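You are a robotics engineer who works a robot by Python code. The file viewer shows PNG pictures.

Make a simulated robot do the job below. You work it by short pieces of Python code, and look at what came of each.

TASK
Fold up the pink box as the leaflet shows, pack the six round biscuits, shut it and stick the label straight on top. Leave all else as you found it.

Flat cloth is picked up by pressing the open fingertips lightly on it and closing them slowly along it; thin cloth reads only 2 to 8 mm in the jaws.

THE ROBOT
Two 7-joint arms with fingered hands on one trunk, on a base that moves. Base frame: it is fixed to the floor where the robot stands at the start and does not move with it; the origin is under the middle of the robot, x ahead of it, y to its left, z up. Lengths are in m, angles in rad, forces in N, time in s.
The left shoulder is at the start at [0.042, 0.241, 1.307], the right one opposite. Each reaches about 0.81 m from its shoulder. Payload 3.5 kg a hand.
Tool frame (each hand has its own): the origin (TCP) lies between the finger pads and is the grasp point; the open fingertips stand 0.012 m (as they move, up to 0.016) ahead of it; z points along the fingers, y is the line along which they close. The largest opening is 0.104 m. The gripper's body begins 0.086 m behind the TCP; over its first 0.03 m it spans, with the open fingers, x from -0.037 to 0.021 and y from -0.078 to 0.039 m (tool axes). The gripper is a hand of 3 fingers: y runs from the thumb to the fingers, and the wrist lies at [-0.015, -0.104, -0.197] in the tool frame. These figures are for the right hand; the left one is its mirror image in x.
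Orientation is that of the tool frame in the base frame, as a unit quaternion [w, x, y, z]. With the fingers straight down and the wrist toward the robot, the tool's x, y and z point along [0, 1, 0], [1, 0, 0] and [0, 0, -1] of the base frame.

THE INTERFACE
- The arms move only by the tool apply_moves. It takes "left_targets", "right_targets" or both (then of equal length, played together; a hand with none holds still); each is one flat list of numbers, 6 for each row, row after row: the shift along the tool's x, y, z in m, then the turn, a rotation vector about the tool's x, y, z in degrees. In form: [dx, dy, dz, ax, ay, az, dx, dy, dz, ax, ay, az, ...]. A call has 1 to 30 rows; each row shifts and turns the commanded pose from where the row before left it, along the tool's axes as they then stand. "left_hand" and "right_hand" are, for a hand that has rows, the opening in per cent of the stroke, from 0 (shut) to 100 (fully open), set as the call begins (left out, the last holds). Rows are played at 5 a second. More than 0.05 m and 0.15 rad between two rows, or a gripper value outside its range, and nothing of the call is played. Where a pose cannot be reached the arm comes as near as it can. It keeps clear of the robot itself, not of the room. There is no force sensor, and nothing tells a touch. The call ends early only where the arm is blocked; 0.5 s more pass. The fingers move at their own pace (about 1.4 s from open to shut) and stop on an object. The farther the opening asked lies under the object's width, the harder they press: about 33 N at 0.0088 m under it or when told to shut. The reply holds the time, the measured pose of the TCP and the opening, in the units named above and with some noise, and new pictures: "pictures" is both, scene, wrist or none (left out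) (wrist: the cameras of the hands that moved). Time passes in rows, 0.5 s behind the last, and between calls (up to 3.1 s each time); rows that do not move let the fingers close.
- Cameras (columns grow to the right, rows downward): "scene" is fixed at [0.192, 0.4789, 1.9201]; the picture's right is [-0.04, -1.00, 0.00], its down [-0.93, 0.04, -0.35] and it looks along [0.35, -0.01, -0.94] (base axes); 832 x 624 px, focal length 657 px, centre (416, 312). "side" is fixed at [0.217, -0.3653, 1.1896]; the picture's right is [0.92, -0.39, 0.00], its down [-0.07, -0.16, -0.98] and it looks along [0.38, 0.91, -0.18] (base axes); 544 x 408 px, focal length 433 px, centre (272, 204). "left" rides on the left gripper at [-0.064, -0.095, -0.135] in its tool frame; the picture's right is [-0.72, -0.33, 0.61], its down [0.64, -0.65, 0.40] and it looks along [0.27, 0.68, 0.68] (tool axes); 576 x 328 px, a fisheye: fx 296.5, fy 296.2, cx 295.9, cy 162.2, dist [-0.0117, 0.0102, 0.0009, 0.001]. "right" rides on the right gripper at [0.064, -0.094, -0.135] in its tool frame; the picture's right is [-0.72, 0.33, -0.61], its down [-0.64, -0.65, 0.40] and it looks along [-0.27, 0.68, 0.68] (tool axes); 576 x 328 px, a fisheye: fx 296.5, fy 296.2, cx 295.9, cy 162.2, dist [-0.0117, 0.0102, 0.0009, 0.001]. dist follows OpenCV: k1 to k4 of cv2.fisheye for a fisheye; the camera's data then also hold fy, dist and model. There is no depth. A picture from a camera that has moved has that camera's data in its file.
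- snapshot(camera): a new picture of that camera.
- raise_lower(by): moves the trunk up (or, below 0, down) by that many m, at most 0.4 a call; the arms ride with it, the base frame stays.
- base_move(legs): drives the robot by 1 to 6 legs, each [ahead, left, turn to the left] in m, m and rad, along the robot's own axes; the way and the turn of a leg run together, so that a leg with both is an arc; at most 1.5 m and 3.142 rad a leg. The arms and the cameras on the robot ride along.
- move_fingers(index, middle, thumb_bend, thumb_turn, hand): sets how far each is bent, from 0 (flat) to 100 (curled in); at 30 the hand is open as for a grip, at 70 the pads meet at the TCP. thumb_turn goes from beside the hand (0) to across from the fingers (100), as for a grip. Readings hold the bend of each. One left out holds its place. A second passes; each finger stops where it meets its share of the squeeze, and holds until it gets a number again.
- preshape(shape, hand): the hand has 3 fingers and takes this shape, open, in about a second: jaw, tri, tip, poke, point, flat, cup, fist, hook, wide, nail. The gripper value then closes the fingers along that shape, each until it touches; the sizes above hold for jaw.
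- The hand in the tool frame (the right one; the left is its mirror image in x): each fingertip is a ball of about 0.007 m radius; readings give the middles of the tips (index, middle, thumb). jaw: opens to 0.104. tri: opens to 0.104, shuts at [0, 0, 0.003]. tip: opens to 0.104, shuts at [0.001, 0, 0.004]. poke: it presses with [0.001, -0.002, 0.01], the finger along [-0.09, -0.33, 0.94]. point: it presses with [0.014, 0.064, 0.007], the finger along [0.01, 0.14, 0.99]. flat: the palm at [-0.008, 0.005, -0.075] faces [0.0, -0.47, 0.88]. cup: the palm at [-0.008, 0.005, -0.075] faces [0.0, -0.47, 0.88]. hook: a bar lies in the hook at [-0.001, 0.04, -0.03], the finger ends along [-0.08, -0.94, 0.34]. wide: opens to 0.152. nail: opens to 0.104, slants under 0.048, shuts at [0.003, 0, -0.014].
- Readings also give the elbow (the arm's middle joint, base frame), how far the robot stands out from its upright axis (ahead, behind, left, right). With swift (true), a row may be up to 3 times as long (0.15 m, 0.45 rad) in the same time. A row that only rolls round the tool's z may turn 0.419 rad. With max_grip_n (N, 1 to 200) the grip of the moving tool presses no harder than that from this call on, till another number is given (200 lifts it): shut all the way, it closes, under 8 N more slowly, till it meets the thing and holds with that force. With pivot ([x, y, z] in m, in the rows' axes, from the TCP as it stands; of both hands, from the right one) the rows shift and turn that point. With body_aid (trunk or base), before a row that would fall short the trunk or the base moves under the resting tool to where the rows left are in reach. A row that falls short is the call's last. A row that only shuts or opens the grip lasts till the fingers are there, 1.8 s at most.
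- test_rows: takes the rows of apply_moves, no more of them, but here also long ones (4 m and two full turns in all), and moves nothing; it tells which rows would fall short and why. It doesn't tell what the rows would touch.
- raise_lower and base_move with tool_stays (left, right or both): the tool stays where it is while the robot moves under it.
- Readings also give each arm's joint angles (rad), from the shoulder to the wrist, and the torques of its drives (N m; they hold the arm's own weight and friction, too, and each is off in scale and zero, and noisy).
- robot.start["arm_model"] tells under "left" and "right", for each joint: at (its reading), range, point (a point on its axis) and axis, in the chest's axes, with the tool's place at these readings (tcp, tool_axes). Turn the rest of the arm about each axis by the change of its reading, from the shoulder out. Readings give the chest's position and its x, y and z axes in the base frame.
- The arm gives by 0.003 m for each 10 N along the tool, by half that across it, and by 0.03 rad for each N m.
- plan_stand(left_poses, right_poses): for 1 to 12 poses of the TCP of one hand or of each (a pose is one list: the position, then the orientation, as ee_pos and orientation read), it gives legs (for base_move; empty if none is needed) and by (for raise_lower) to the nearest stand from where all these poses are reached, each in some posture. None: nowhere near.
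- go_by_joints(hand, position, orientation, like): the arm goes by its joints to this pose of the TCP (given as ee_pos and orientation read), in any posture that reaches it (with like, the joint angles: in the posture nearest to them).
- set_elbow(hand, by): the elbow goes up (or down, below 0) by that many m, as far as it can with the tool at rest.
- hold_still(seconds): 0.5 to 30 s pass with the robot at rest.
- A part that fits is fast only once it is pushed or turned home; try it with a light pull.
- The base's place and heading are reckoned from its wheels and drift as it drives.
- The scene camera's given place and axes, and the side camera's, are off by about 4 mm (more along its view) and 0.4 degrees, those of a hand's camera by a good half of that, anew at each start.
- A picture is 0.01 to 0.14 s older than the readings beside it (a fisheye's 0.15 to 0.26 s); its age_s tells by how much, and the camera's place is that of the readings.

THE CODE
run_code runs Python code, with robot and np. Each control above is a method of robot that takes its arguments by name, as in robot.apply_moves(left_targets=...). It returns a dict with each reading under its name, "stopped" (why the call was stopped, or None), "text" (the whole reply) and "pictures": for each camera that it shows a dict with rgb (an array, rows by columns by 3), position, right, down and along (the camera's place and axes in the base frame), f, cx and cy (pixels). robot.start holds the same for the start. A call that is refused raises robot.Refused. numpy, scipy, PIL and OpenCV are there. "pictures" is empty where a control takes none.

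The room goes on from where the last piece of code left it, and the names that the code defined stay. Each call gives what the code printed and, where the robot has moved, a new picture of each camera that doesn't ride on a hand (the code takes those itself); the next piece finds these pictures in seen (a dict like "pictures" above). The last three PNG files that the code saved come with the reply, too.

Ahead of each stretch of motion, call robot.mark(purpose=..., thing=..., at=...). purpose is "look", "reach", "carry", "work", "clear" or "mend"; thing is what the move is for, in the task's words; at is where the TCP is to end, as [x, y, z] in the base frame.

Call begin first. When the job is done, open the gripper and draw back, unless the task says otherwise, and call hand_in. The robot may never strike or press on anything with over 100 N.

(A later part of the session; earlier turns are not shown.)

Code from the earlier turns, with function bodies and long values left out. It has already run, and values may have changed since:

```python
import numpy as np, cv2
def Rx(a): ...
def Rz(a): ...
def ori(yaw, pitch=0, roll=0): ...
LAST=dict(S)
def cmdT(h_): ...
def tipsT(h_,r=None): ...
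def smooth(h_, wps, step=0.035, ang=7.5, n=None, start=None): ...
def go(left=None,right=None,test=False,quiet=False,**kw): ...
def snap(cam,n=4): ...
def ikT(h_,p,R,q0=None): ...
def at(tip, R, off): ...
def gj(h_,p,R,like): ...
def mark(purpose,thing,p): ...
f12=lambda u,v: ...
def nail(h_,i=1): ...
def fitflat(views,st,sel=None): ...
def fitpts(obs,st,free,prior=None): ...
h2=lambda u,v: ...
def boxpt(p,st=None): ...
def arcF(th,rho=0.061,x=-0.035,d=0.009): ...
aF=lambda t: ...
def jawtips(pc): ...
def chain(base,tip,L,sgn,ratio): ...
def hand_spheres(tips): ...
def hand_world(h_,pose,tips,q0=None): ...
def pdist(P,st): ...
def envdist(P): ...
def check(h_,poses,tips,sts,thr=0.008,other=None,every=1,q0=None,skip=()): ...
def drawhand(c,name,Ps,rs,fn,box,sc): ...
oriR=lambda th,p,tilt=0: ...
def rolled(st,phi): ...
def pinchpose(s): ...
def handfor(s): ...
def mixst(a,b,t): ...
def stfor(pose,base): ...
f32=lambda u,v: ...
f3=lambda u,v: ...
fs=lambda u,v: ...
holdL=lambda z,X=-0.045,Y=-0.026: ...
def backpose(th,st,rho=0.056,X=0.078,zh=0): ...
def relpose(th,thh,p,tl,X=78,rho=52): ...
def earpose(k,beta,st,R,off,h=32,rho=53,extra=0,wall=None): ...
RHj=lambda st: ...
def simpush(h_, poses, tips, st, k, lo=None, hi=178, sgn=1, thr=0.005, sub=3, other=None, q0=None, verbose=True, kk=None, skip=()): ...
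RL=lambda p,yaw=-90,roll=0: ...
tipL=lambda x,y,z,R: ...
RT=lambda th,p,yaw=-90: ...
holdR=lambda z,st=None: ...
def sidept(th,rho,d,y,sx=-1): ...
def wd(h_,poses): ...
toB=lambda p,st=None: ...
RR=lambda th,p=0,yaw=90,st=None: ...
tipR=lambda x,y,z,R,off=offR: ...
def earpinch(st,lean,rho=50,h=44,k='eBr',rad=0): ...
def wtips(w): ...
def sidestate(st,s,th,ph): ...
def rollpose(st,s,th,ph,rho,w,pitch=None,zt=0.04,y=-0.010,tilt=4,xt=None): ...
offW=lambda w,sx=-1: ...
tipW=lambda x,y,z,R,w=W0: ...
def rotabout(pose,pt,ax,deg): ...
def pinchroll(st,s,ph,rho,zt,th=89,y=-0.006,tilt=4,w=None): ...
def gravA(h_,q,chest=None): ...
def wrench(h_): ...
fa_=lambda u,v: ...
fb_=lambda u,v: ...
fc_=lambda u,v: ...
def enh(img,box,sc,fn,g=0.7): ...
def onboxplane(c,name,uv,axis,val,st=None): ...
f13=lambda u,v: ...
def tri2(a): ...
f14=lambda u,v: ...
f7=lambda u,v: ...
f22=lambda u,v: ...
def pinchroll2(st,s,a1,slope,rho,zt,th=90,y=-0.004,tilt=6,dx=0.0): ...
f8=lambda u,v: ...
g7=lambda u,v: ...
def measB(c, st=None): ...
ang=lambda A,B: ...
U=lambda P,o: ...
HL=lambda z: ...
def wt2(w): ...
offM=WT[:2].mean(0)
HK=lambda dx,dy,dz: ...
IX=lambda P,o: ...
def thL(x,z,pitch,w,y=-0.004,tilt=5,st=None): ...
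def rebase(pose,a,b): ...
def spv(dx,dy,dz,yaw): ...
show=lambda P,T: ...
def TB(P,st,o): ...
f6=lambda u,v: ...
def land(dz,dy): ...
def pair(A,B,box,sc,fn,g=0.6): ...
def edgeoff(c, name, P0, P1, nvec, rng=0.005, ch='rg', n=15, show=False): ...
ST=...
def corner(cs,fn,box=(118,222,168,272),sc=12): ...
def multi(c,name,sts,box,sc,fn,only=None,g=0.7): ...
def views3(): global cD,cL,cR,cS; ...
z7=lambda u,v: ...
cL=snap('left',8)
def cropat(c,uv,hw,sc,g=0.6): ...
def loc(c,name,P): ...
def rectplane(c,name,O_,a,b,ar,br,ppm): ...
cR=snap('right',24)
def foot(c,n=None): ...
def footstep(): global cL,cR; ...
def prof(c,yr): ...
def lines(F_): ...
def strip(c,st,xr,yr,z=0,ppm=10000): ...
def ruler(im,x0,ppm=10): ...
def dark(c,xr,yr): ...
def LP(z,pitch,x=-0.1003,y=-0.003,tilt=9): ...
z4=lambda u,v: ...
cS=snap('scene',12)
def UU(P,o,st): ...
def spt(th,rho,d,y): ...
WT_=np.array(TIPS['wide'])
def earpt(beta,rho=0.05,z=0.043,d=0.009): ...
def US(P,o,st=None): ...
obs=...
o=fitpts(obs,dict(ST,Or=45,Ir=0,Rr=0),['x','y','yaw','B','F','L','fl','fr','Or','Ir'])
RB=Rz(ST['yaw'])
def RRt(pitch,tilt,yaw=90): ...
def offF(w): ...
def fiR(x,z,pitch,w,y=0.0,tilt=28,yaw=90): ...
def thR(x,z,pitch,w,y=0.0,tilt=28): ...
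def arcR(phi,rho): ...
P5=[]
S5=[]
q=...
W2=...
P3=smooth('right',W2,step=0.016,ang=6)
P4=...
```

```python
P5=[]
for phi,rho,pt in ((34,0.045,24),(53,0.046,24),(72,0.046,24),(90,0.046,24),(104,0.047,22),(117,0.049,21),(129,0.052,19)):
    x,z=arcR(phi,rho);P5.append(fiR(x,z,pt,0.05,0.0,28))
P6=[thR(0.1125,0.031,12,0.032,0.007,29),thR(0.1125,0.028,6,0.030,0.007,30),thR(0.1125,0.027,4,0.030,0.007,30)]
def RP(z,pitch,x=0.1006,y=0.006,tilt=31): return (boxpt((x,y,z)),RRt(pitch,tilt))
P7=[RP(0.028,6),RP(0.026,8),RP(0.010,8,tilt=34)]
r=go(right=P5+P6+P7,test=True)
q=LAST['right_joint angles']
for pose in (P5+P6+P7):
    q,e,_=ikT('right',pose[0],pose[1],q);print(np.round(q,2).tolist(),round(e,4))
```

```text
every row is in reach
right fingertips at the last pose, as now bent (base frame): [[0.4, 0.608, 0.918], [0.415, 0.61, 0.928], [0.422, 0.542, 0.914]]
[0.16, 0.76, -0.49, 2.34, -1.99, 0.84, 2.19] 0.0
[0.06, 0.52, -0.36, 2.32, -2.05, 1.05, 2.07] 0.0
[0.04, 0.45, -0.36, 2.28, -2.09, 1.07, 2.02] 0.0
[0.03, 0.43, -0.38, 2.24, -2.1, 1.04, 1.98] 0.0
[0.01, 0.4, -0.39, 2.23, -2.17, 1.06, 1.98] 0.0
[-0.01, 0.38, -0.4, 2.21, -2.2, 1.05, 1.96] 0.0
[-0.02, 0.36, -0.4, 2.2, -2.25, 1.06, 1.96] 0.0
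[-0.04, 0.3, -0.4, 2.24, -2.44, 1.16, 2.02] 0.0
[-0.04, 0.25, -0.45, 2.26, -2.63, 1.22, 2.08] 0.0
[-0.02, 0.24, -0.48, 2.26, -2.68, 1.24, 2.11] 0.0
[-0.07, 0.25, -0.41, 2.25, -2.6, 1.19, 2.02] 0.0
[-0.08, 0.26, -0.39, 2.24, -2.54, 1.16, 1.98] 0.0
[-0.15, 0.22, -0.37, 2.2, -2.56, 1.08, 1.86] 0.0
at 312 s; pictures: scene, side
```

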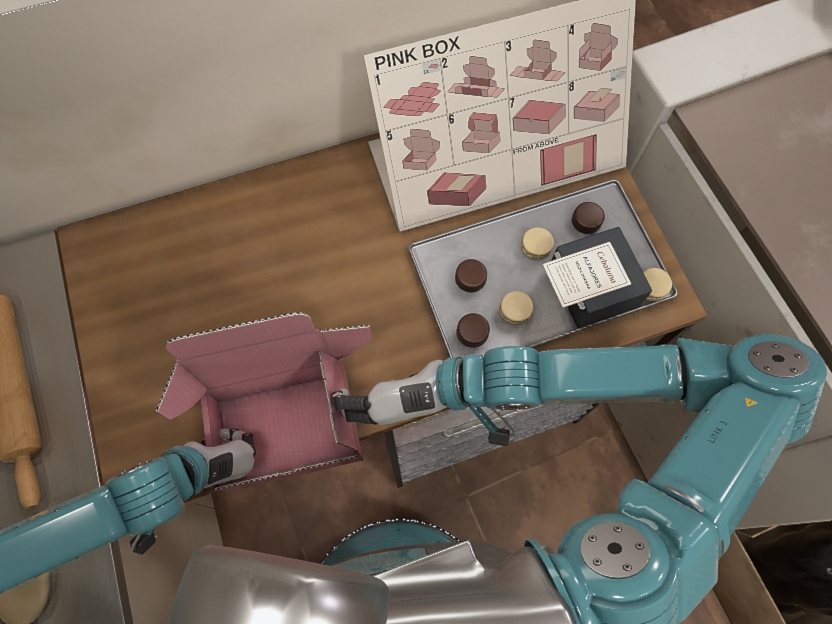

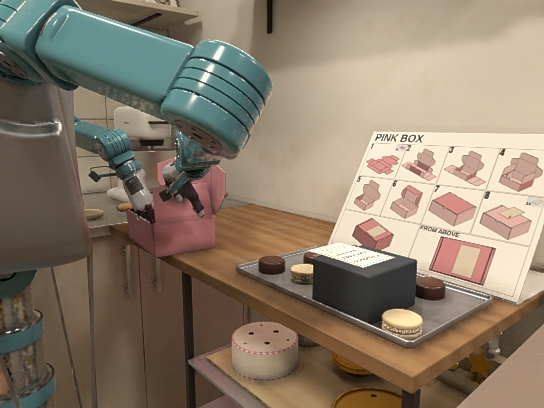

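```python
mark('work','right inner wall of the pink box',P5[-1][0])
go(right=P5)
print(wrench('left')[0],wrench('right')[0],LAST['right_fingertips'],(np.array([toB(t) for t in tipsT('right')])*1000).round(1).tolist())
views3()
enh(cS['rgb'],(140,290,470,510),4,'a.png',0.9)
enh(cR['rgb'],(0,0,576,328),2,'b.png',0.7)
enh(cL['rgb'],(60,0,300,160),5,'c.png',0.7)
```

```text
right tcp [ 108.  -118.    45.8] err [-1.1 -1.   0.4] rot [-0.   0.  -0.2] w 0.0471 wide [50.0, 53.0, 52.0, 100.0]
   tips [[74.8, -122.7, 49.1], [80.0, -107.6, 55.6], [135.6, -114.8, 36.3]] q [0.47, 0.83, -1.07, 2.21, -2.42, 0.56, 2.59] elb [512.0, -325.0, 196.0]
[-2.8 -0.8 -6.1] [-3.4  0.1 -5.4] [[0.0061, 0.0329, 0.004], [-0.0108, 0.0293, 0.0044], [-0.0013, -0.0292, 0.002]] [[50.4, -9.7, 49.1], [53.7, 5.9, 55.6], [109.8, 5.2, 36.3]]
at 314 s; pictures: scene, side, a.png, b.png, c.png
```

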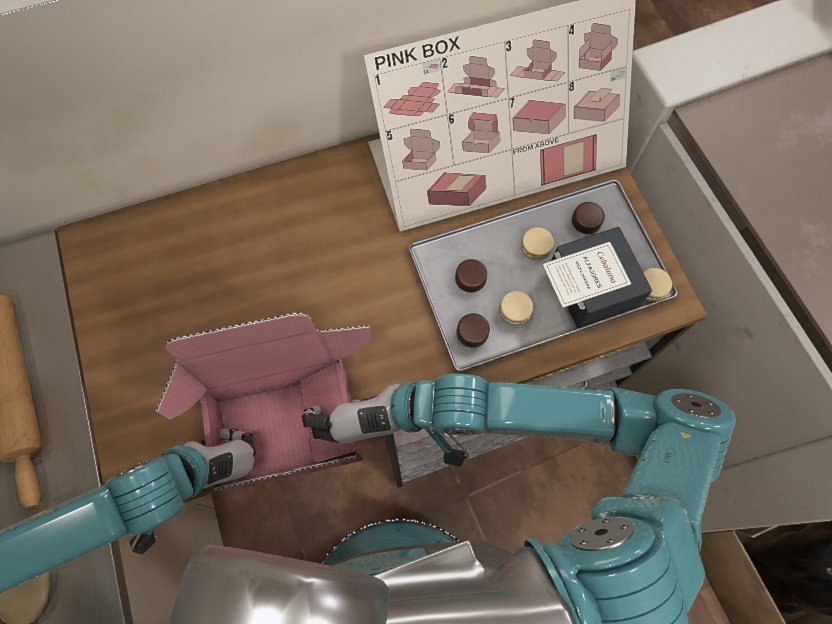

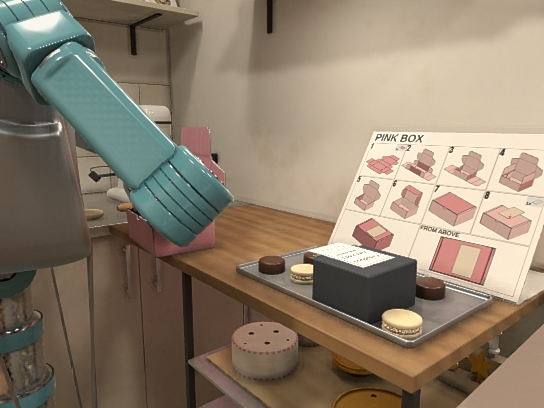

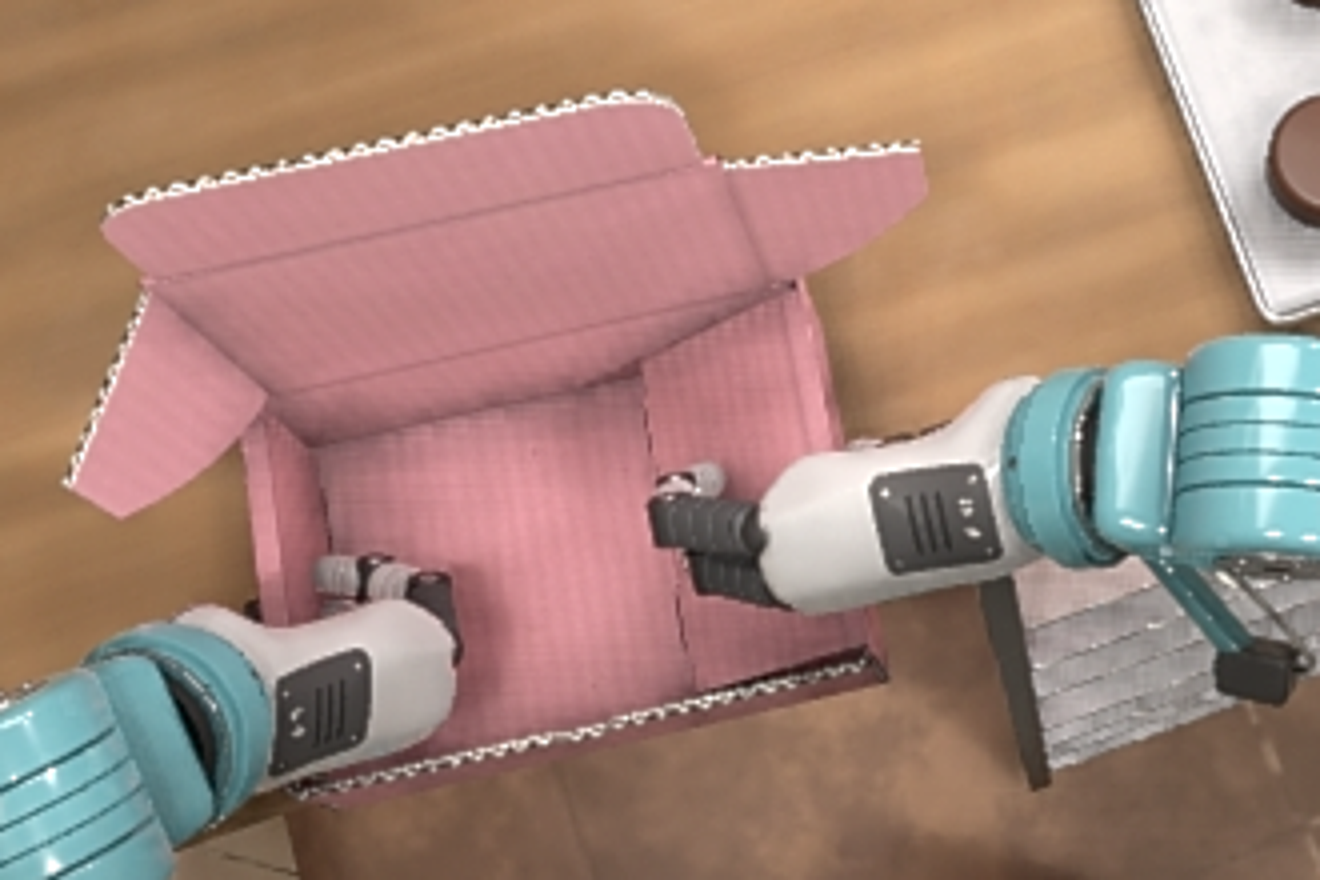

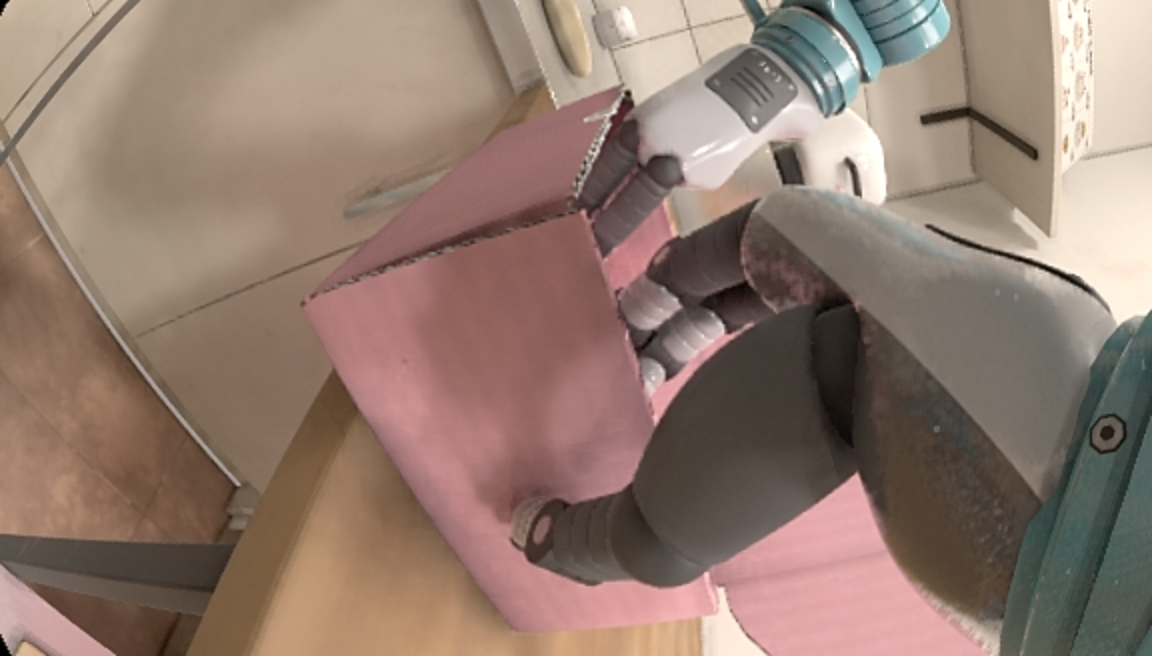

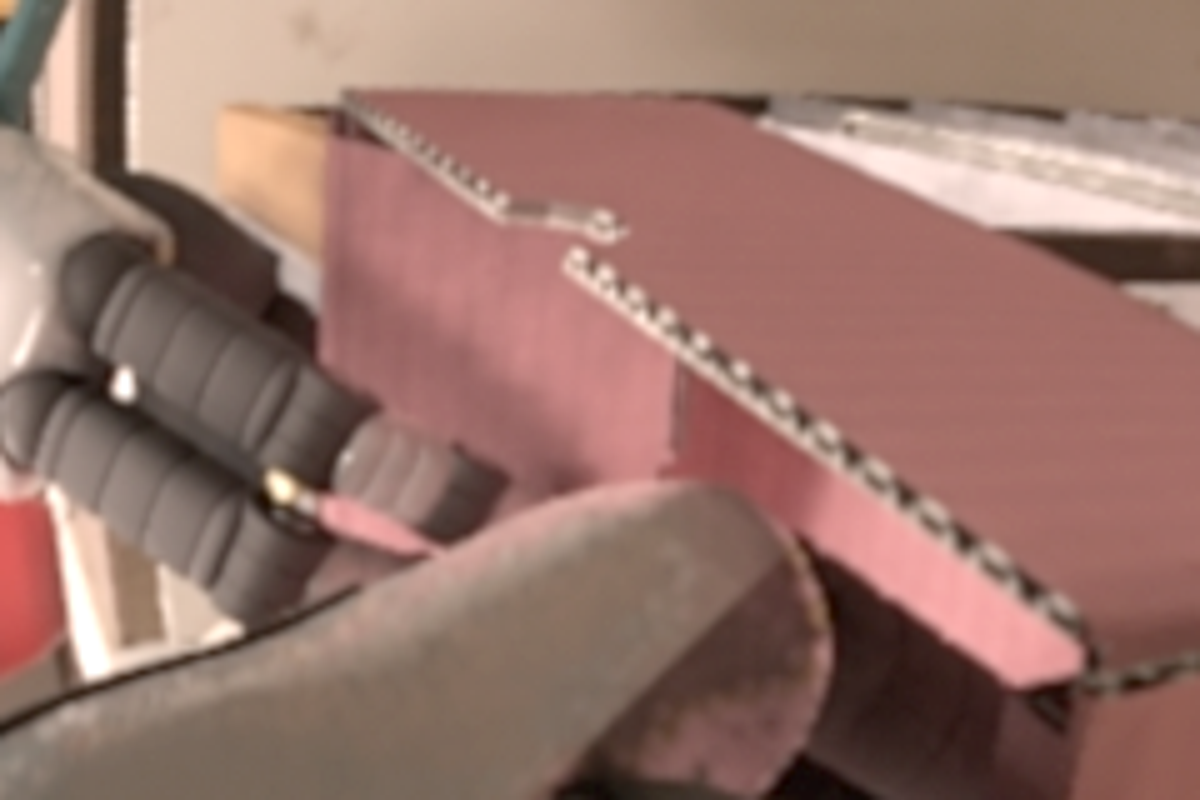

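```python
P6=[thR(0.1115,0.033,13,0.034,0.007,29),thR(0.1115,0.029,7,0.030,0.007,30),thR(0.1115,0.027,3,0.030,0.007,30)]
mark('work','right inner wall of the pink box',P6[-1][0])
go(right=P6,right_hand=0.030/0.152*100)
print(wrench('left')[0],wrench('right')[0],LAST['right_fingertips'],(np.array([toB(t) for t in tipsT('right')])*1000).round(1).tolist())
views3()
enh(cS['rgb'],(190,340,400,490),6,'a.png',0.9)
enh(cR['rgb'],(130,40,400,328),4,'b.png',0.7)
enh(cL['rgb'],(60,0,300,160),5,'c.png',0.7)
```

```text
right tcp [ 115.7 -115.3   31.7] err [ 0.8 -1.9 -0.1] rot [ 0.2  0.1 -0.1] w 0.0332 wide [57.0, 59.0, 59.0, 100.0]
   tips [[89.7, -116.0, 26.4], [95.1, -102.8, 35.3], [136.5, -116.5, 29.1]] q [0.32, 0.61, -0.91, 2.26, -2.73, 1.04, 2.65] elb [458.0, -342.0, 147.0]
[-1.6 -0.  -7.6] [-2.3  1.6 -2.9] [[0.006, 0.0255, 0.004], [-0.0104, 0.0218, 0.0031], [0.0002, -0.021, 0.0018]] [[64.4, -1.3, 26.4], [68.2, 12.5, 35.3], [111.0, 3.7, 29.1]]
at 316 s; pictures: scene, side, a.png, b.png, c.png
```

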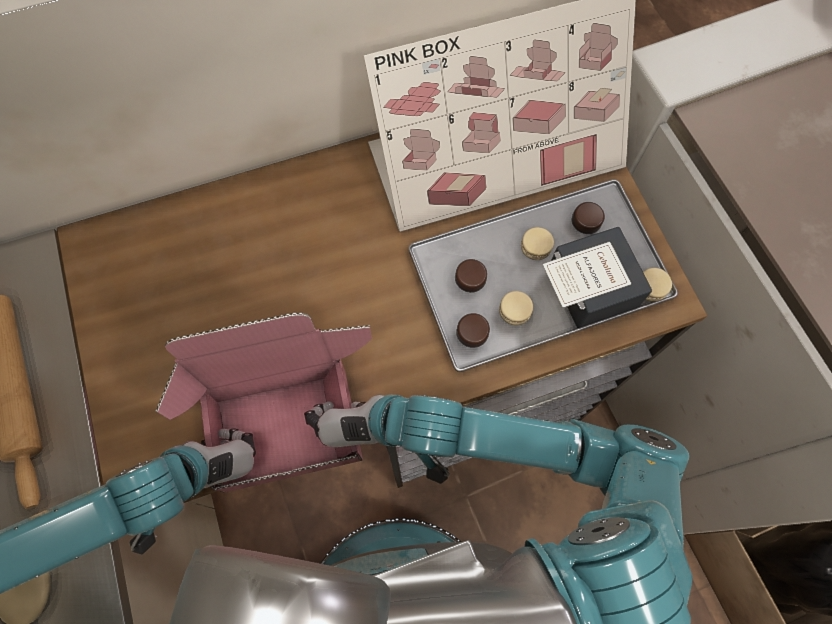

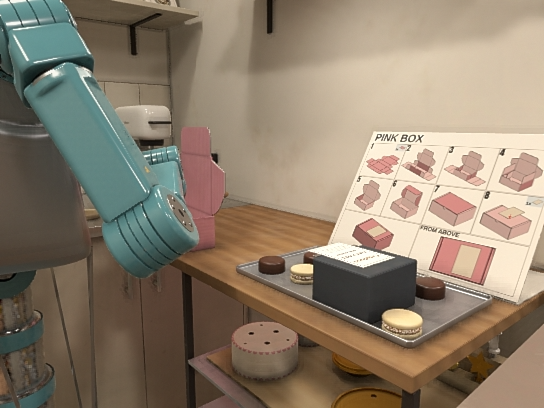

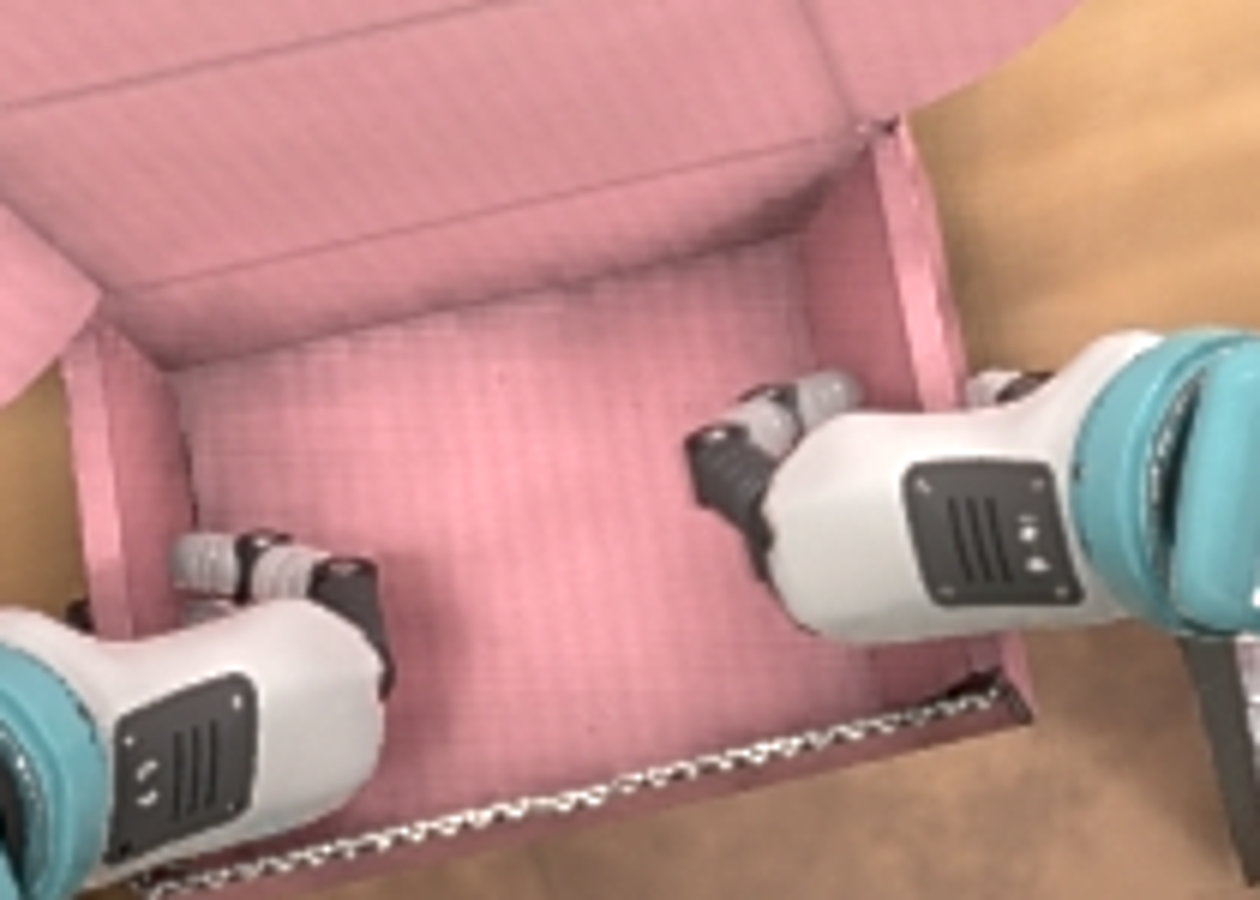

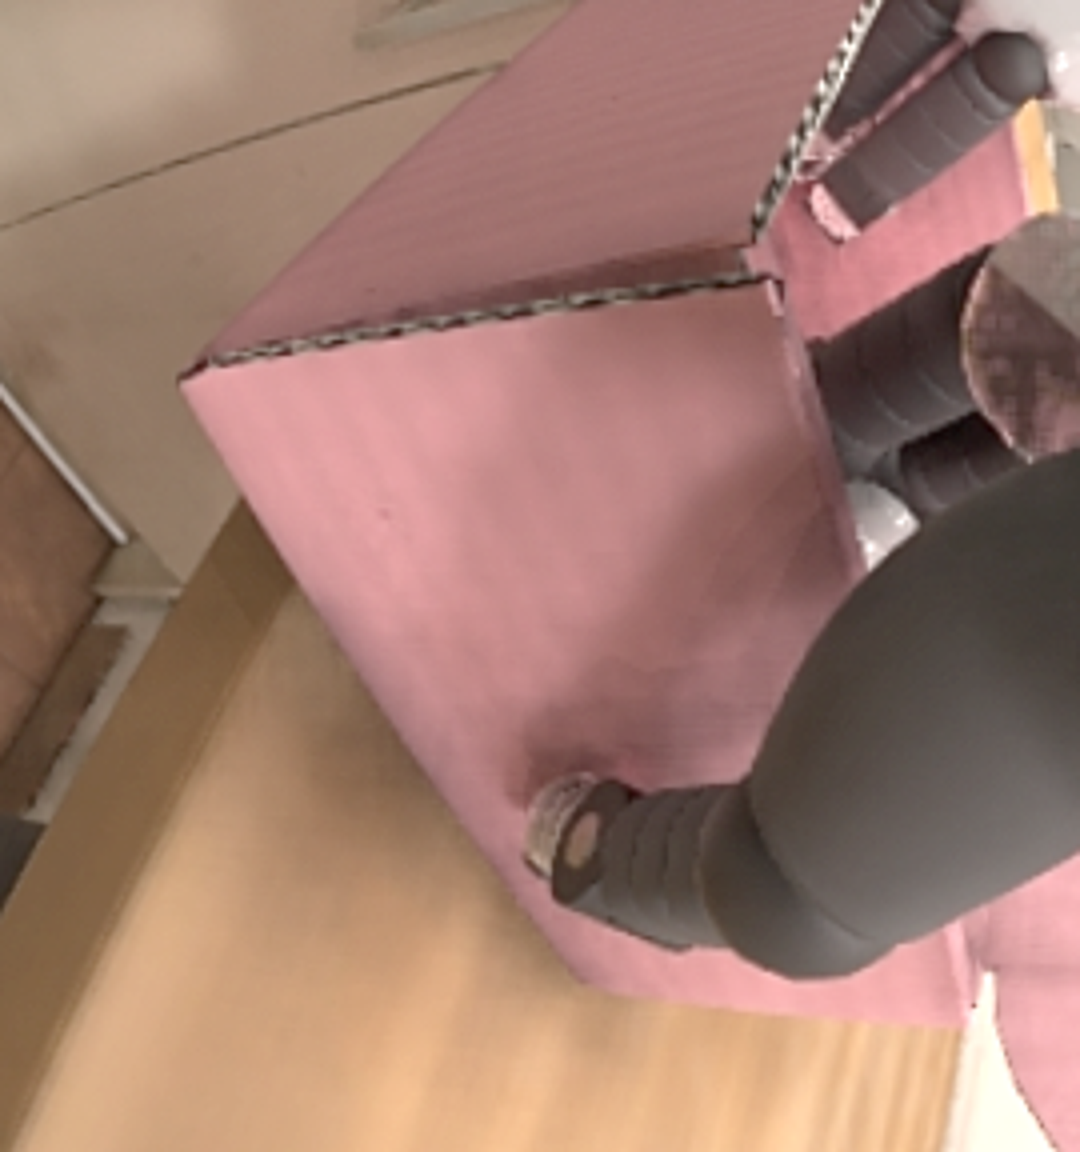

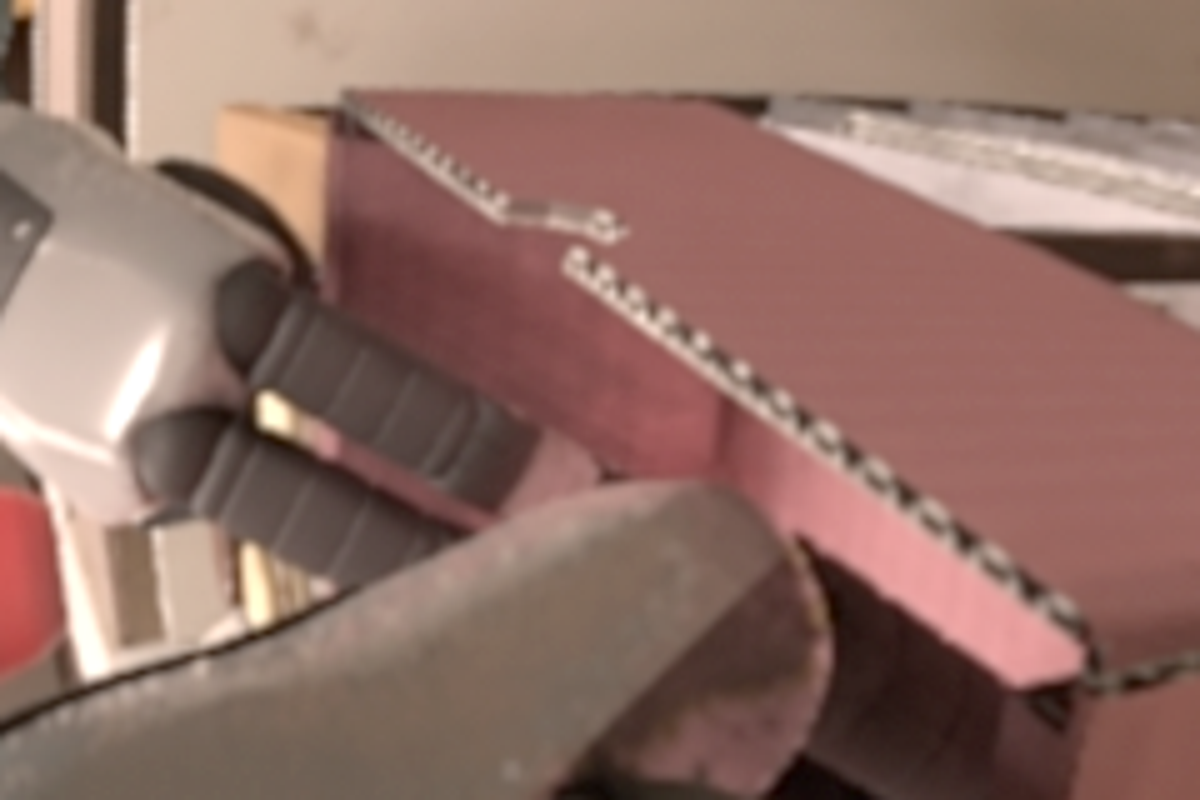

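```python
P7=[RP(0.030,5,x=0.0975),RP(0.028,7,x=0.0995),RP(0.026,8,x=0.0995,tilt=32),RP(0.026,8,x=0.0995,tilt=32)]
mark('work','right inner wall of the pink box',P7[-1][0])
go(right=P7,right_hand=0,max_grip_n=200)
print(wrench('left')[0],wrench('right')[0],LAST['right_fingertips'],(np.array([toB(t) for t in tipsT('right')])*1000).round(1).tolist())
cS=snap('scene',12);cR=snap('right',6);cL=snap('left',12)
enh(cS['rgb'],(290,350,390,480),8,'a.png',0.9)
enh(cR['rgb'],(130,40,400,328),4,'b.png',0.7)
enh(cL['rgb'],(110,10,250,120),8,'c.png',0.7)
```

```text
right tcp [ 121.8 -114.4   27.8] err [-3.7 -1.5  1.8] rot [ 0.   0.2 -0.2] w 0.0245 wide [60.0, 62.0, 62.0, 100.0]
   tips [[100.3, -115.7, 23.7], [103.5, -102.9, 33.0], [134.2, -114.8, 25.7]] q [0.23, 0.67, -0.84, 2.25, -2.65, 0.87, 2.53] elb [475.0, -365.0, 150.0]
[-3.4 -0.6 -6.9] [ 3.9  0.1 -7.9] [[0.0055, 0.0207, 0.0044], [-0.0105, 0.0193, 0.0032], [0.0002, -0.0126, 0.0006]] [[74.9, 0.2, 23.7], [76.5, 13.3, 33.0], [108.4, 5.1, 25.7]]
at 317 s; pictures: scene, side, a.png, b.png, c.png
```

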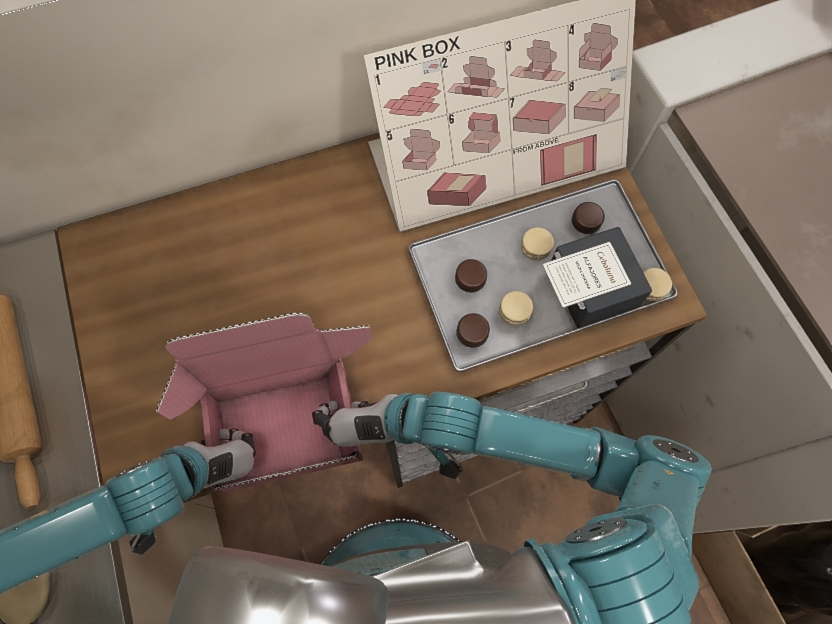

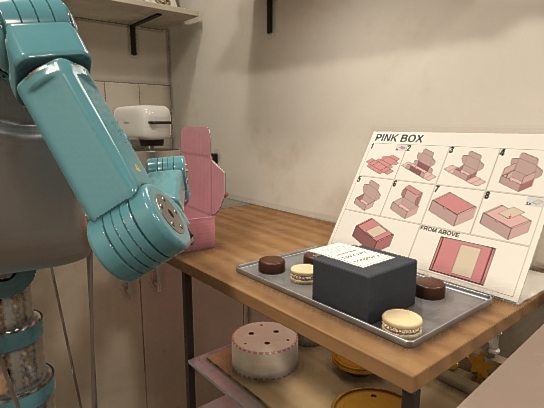

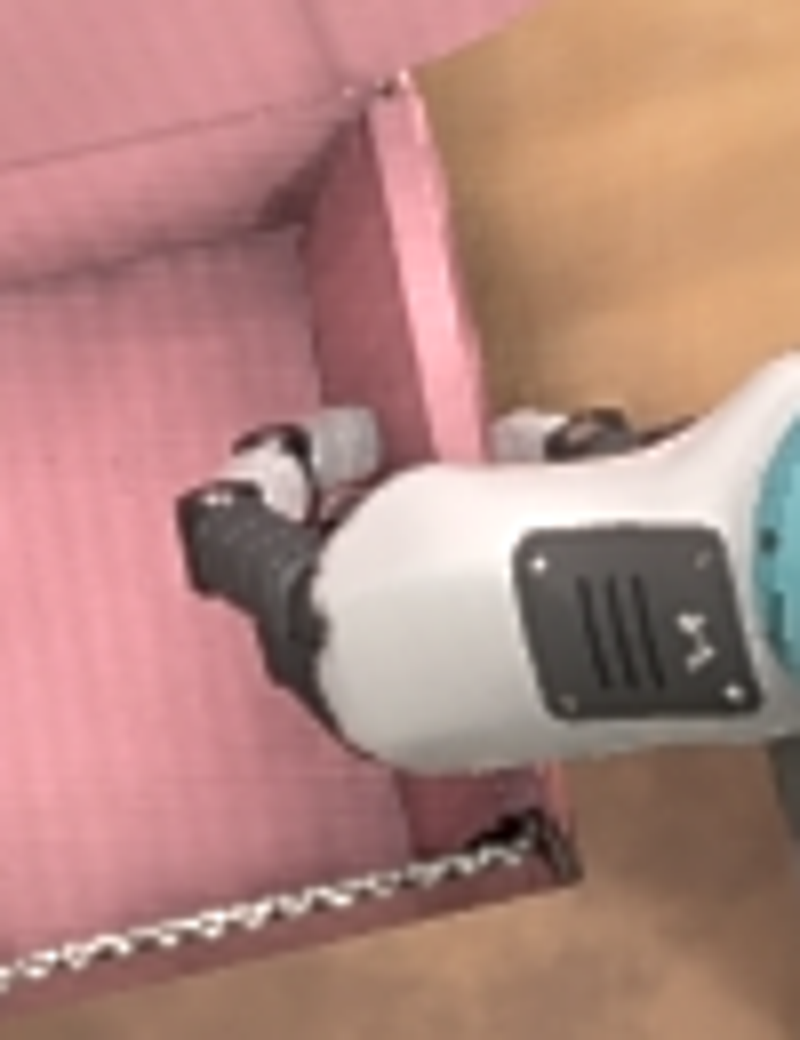

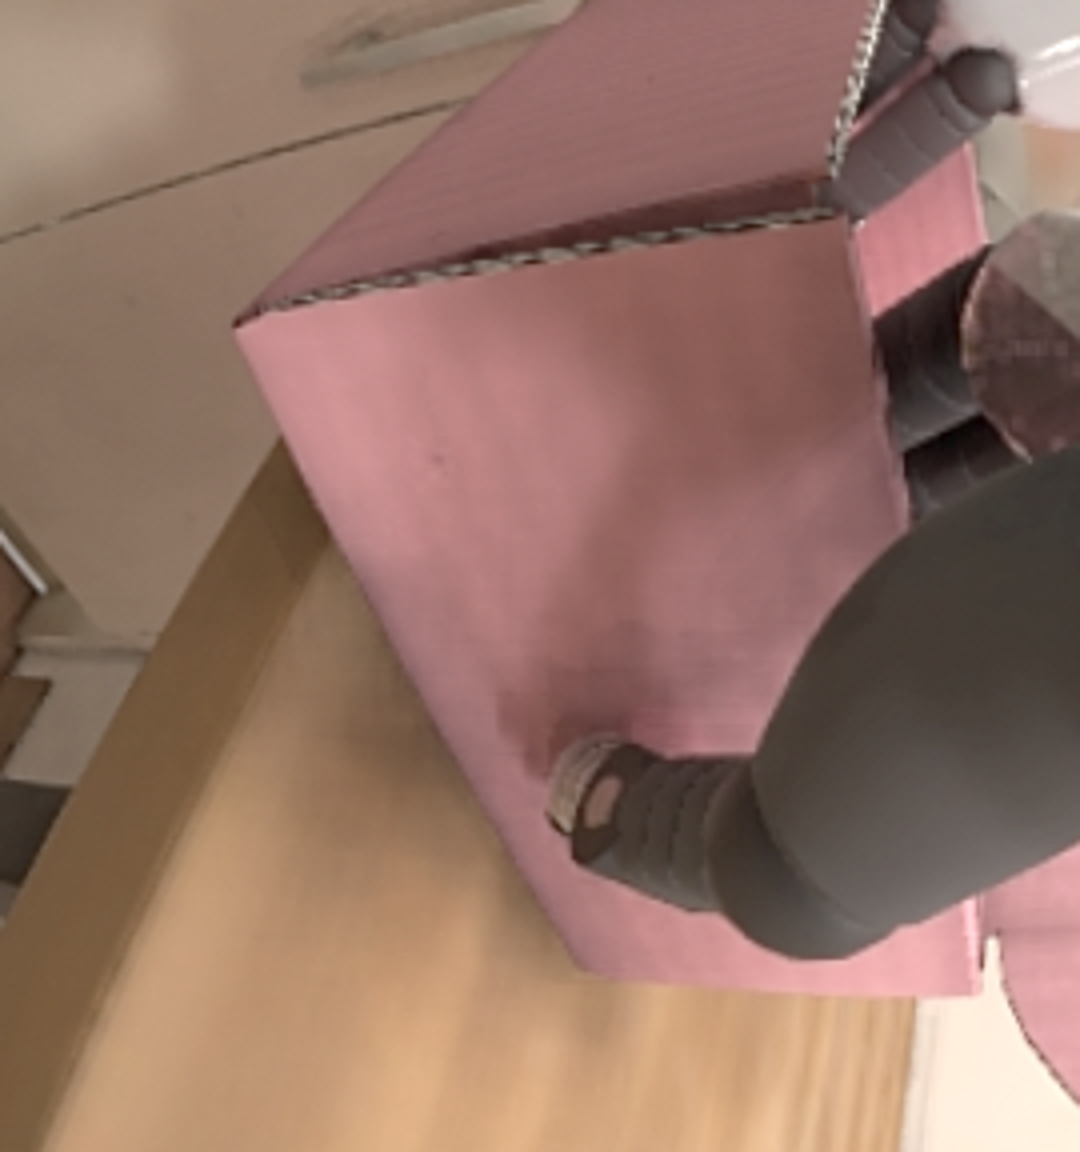

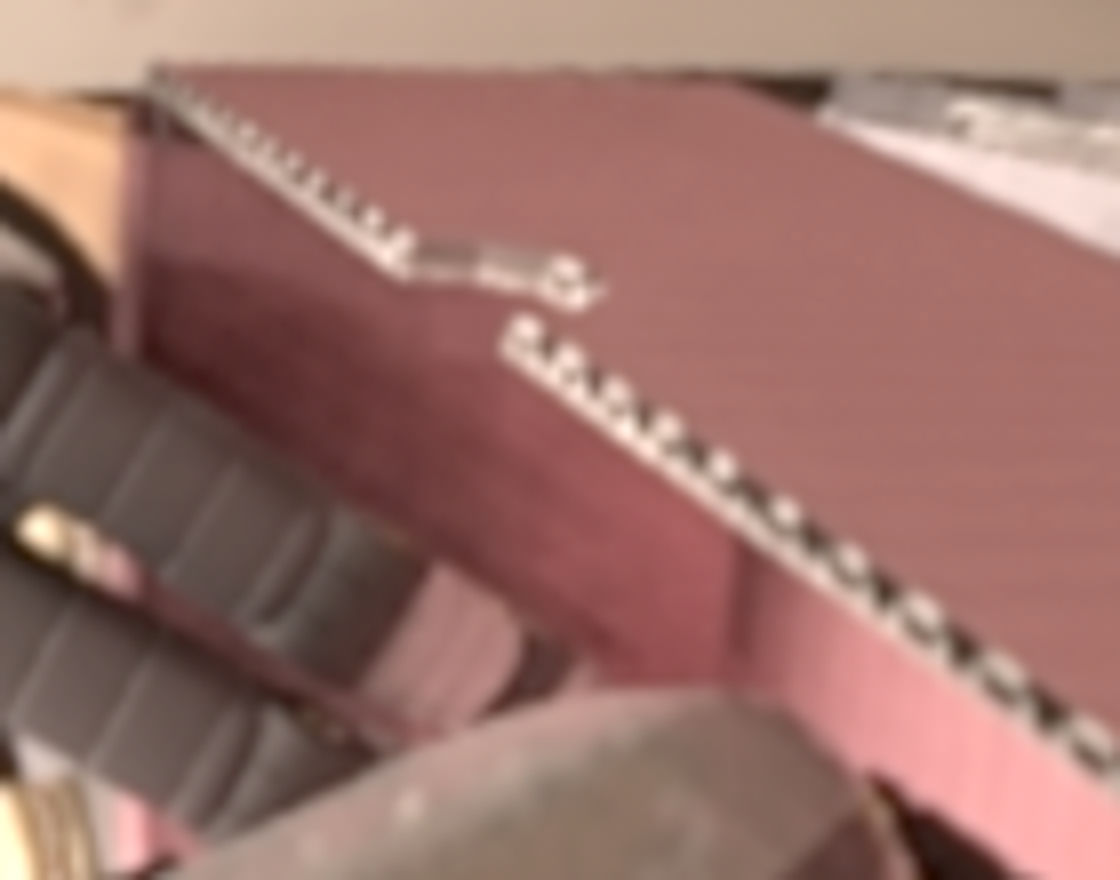

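```python
P8=[RP(0.028,12,x=0.0995,tilt=32),RP(0.030,16,x=0.0995,tilt=32),RP(0.030,16,x=0.0995,tilt=32)]
mark('work','right inner wall of the pink box',P8[-1][0])
go(right=P8)
print(wrench('left')[0],wrench('right')[0],LAST['right_fingertips'],(np.array([toB(t) for t in tipsT('right')])*1000).round(1).tolist())
cS=snap('scene',12);cR=snap('right',6);cL=snap('left',12)
enh(cS['rgb'],(290,350,390,480),8,'a.png',0.9)
enh(cR['rgb'],(130,40,400,328),4,'b.png',0.7)
enh(cL['rgb'],(110,10,250,120),8,'c.png',0.7)
```

```text
right tcp [ 126.7 -114.8   27.8] err [ 1.3 -2.  -2.2] rot [-0.  -1.  -0.2] w 0.0145 wide [69.0, 68.0, 66.0, 100.0]
   tips [[113.8, -119.0, 26.1], [115.5, -105.1, 34.3], [133.8, -114.6, 26.4]] q [0.25, 0.77, -0.86, 2.2, -2.45, 0.66, 2.4] elb [499.0, -363.0, 168.0]
[-0.4 -0.3 -7.3] [-7.6  4.4 -2.8] [[0.0056, 0.0124, 0.0017], [-0.0106, 0.0121, 0.0022], [-0.0001, -0.0072, -0.0001]] [[88.7, -1.5, 26.1], [88.7, 12.5, 34.3], [108.0, 5.2, 26.4]]
at 318 s; pictures: scene, side, a.png, b.png, c.png
```

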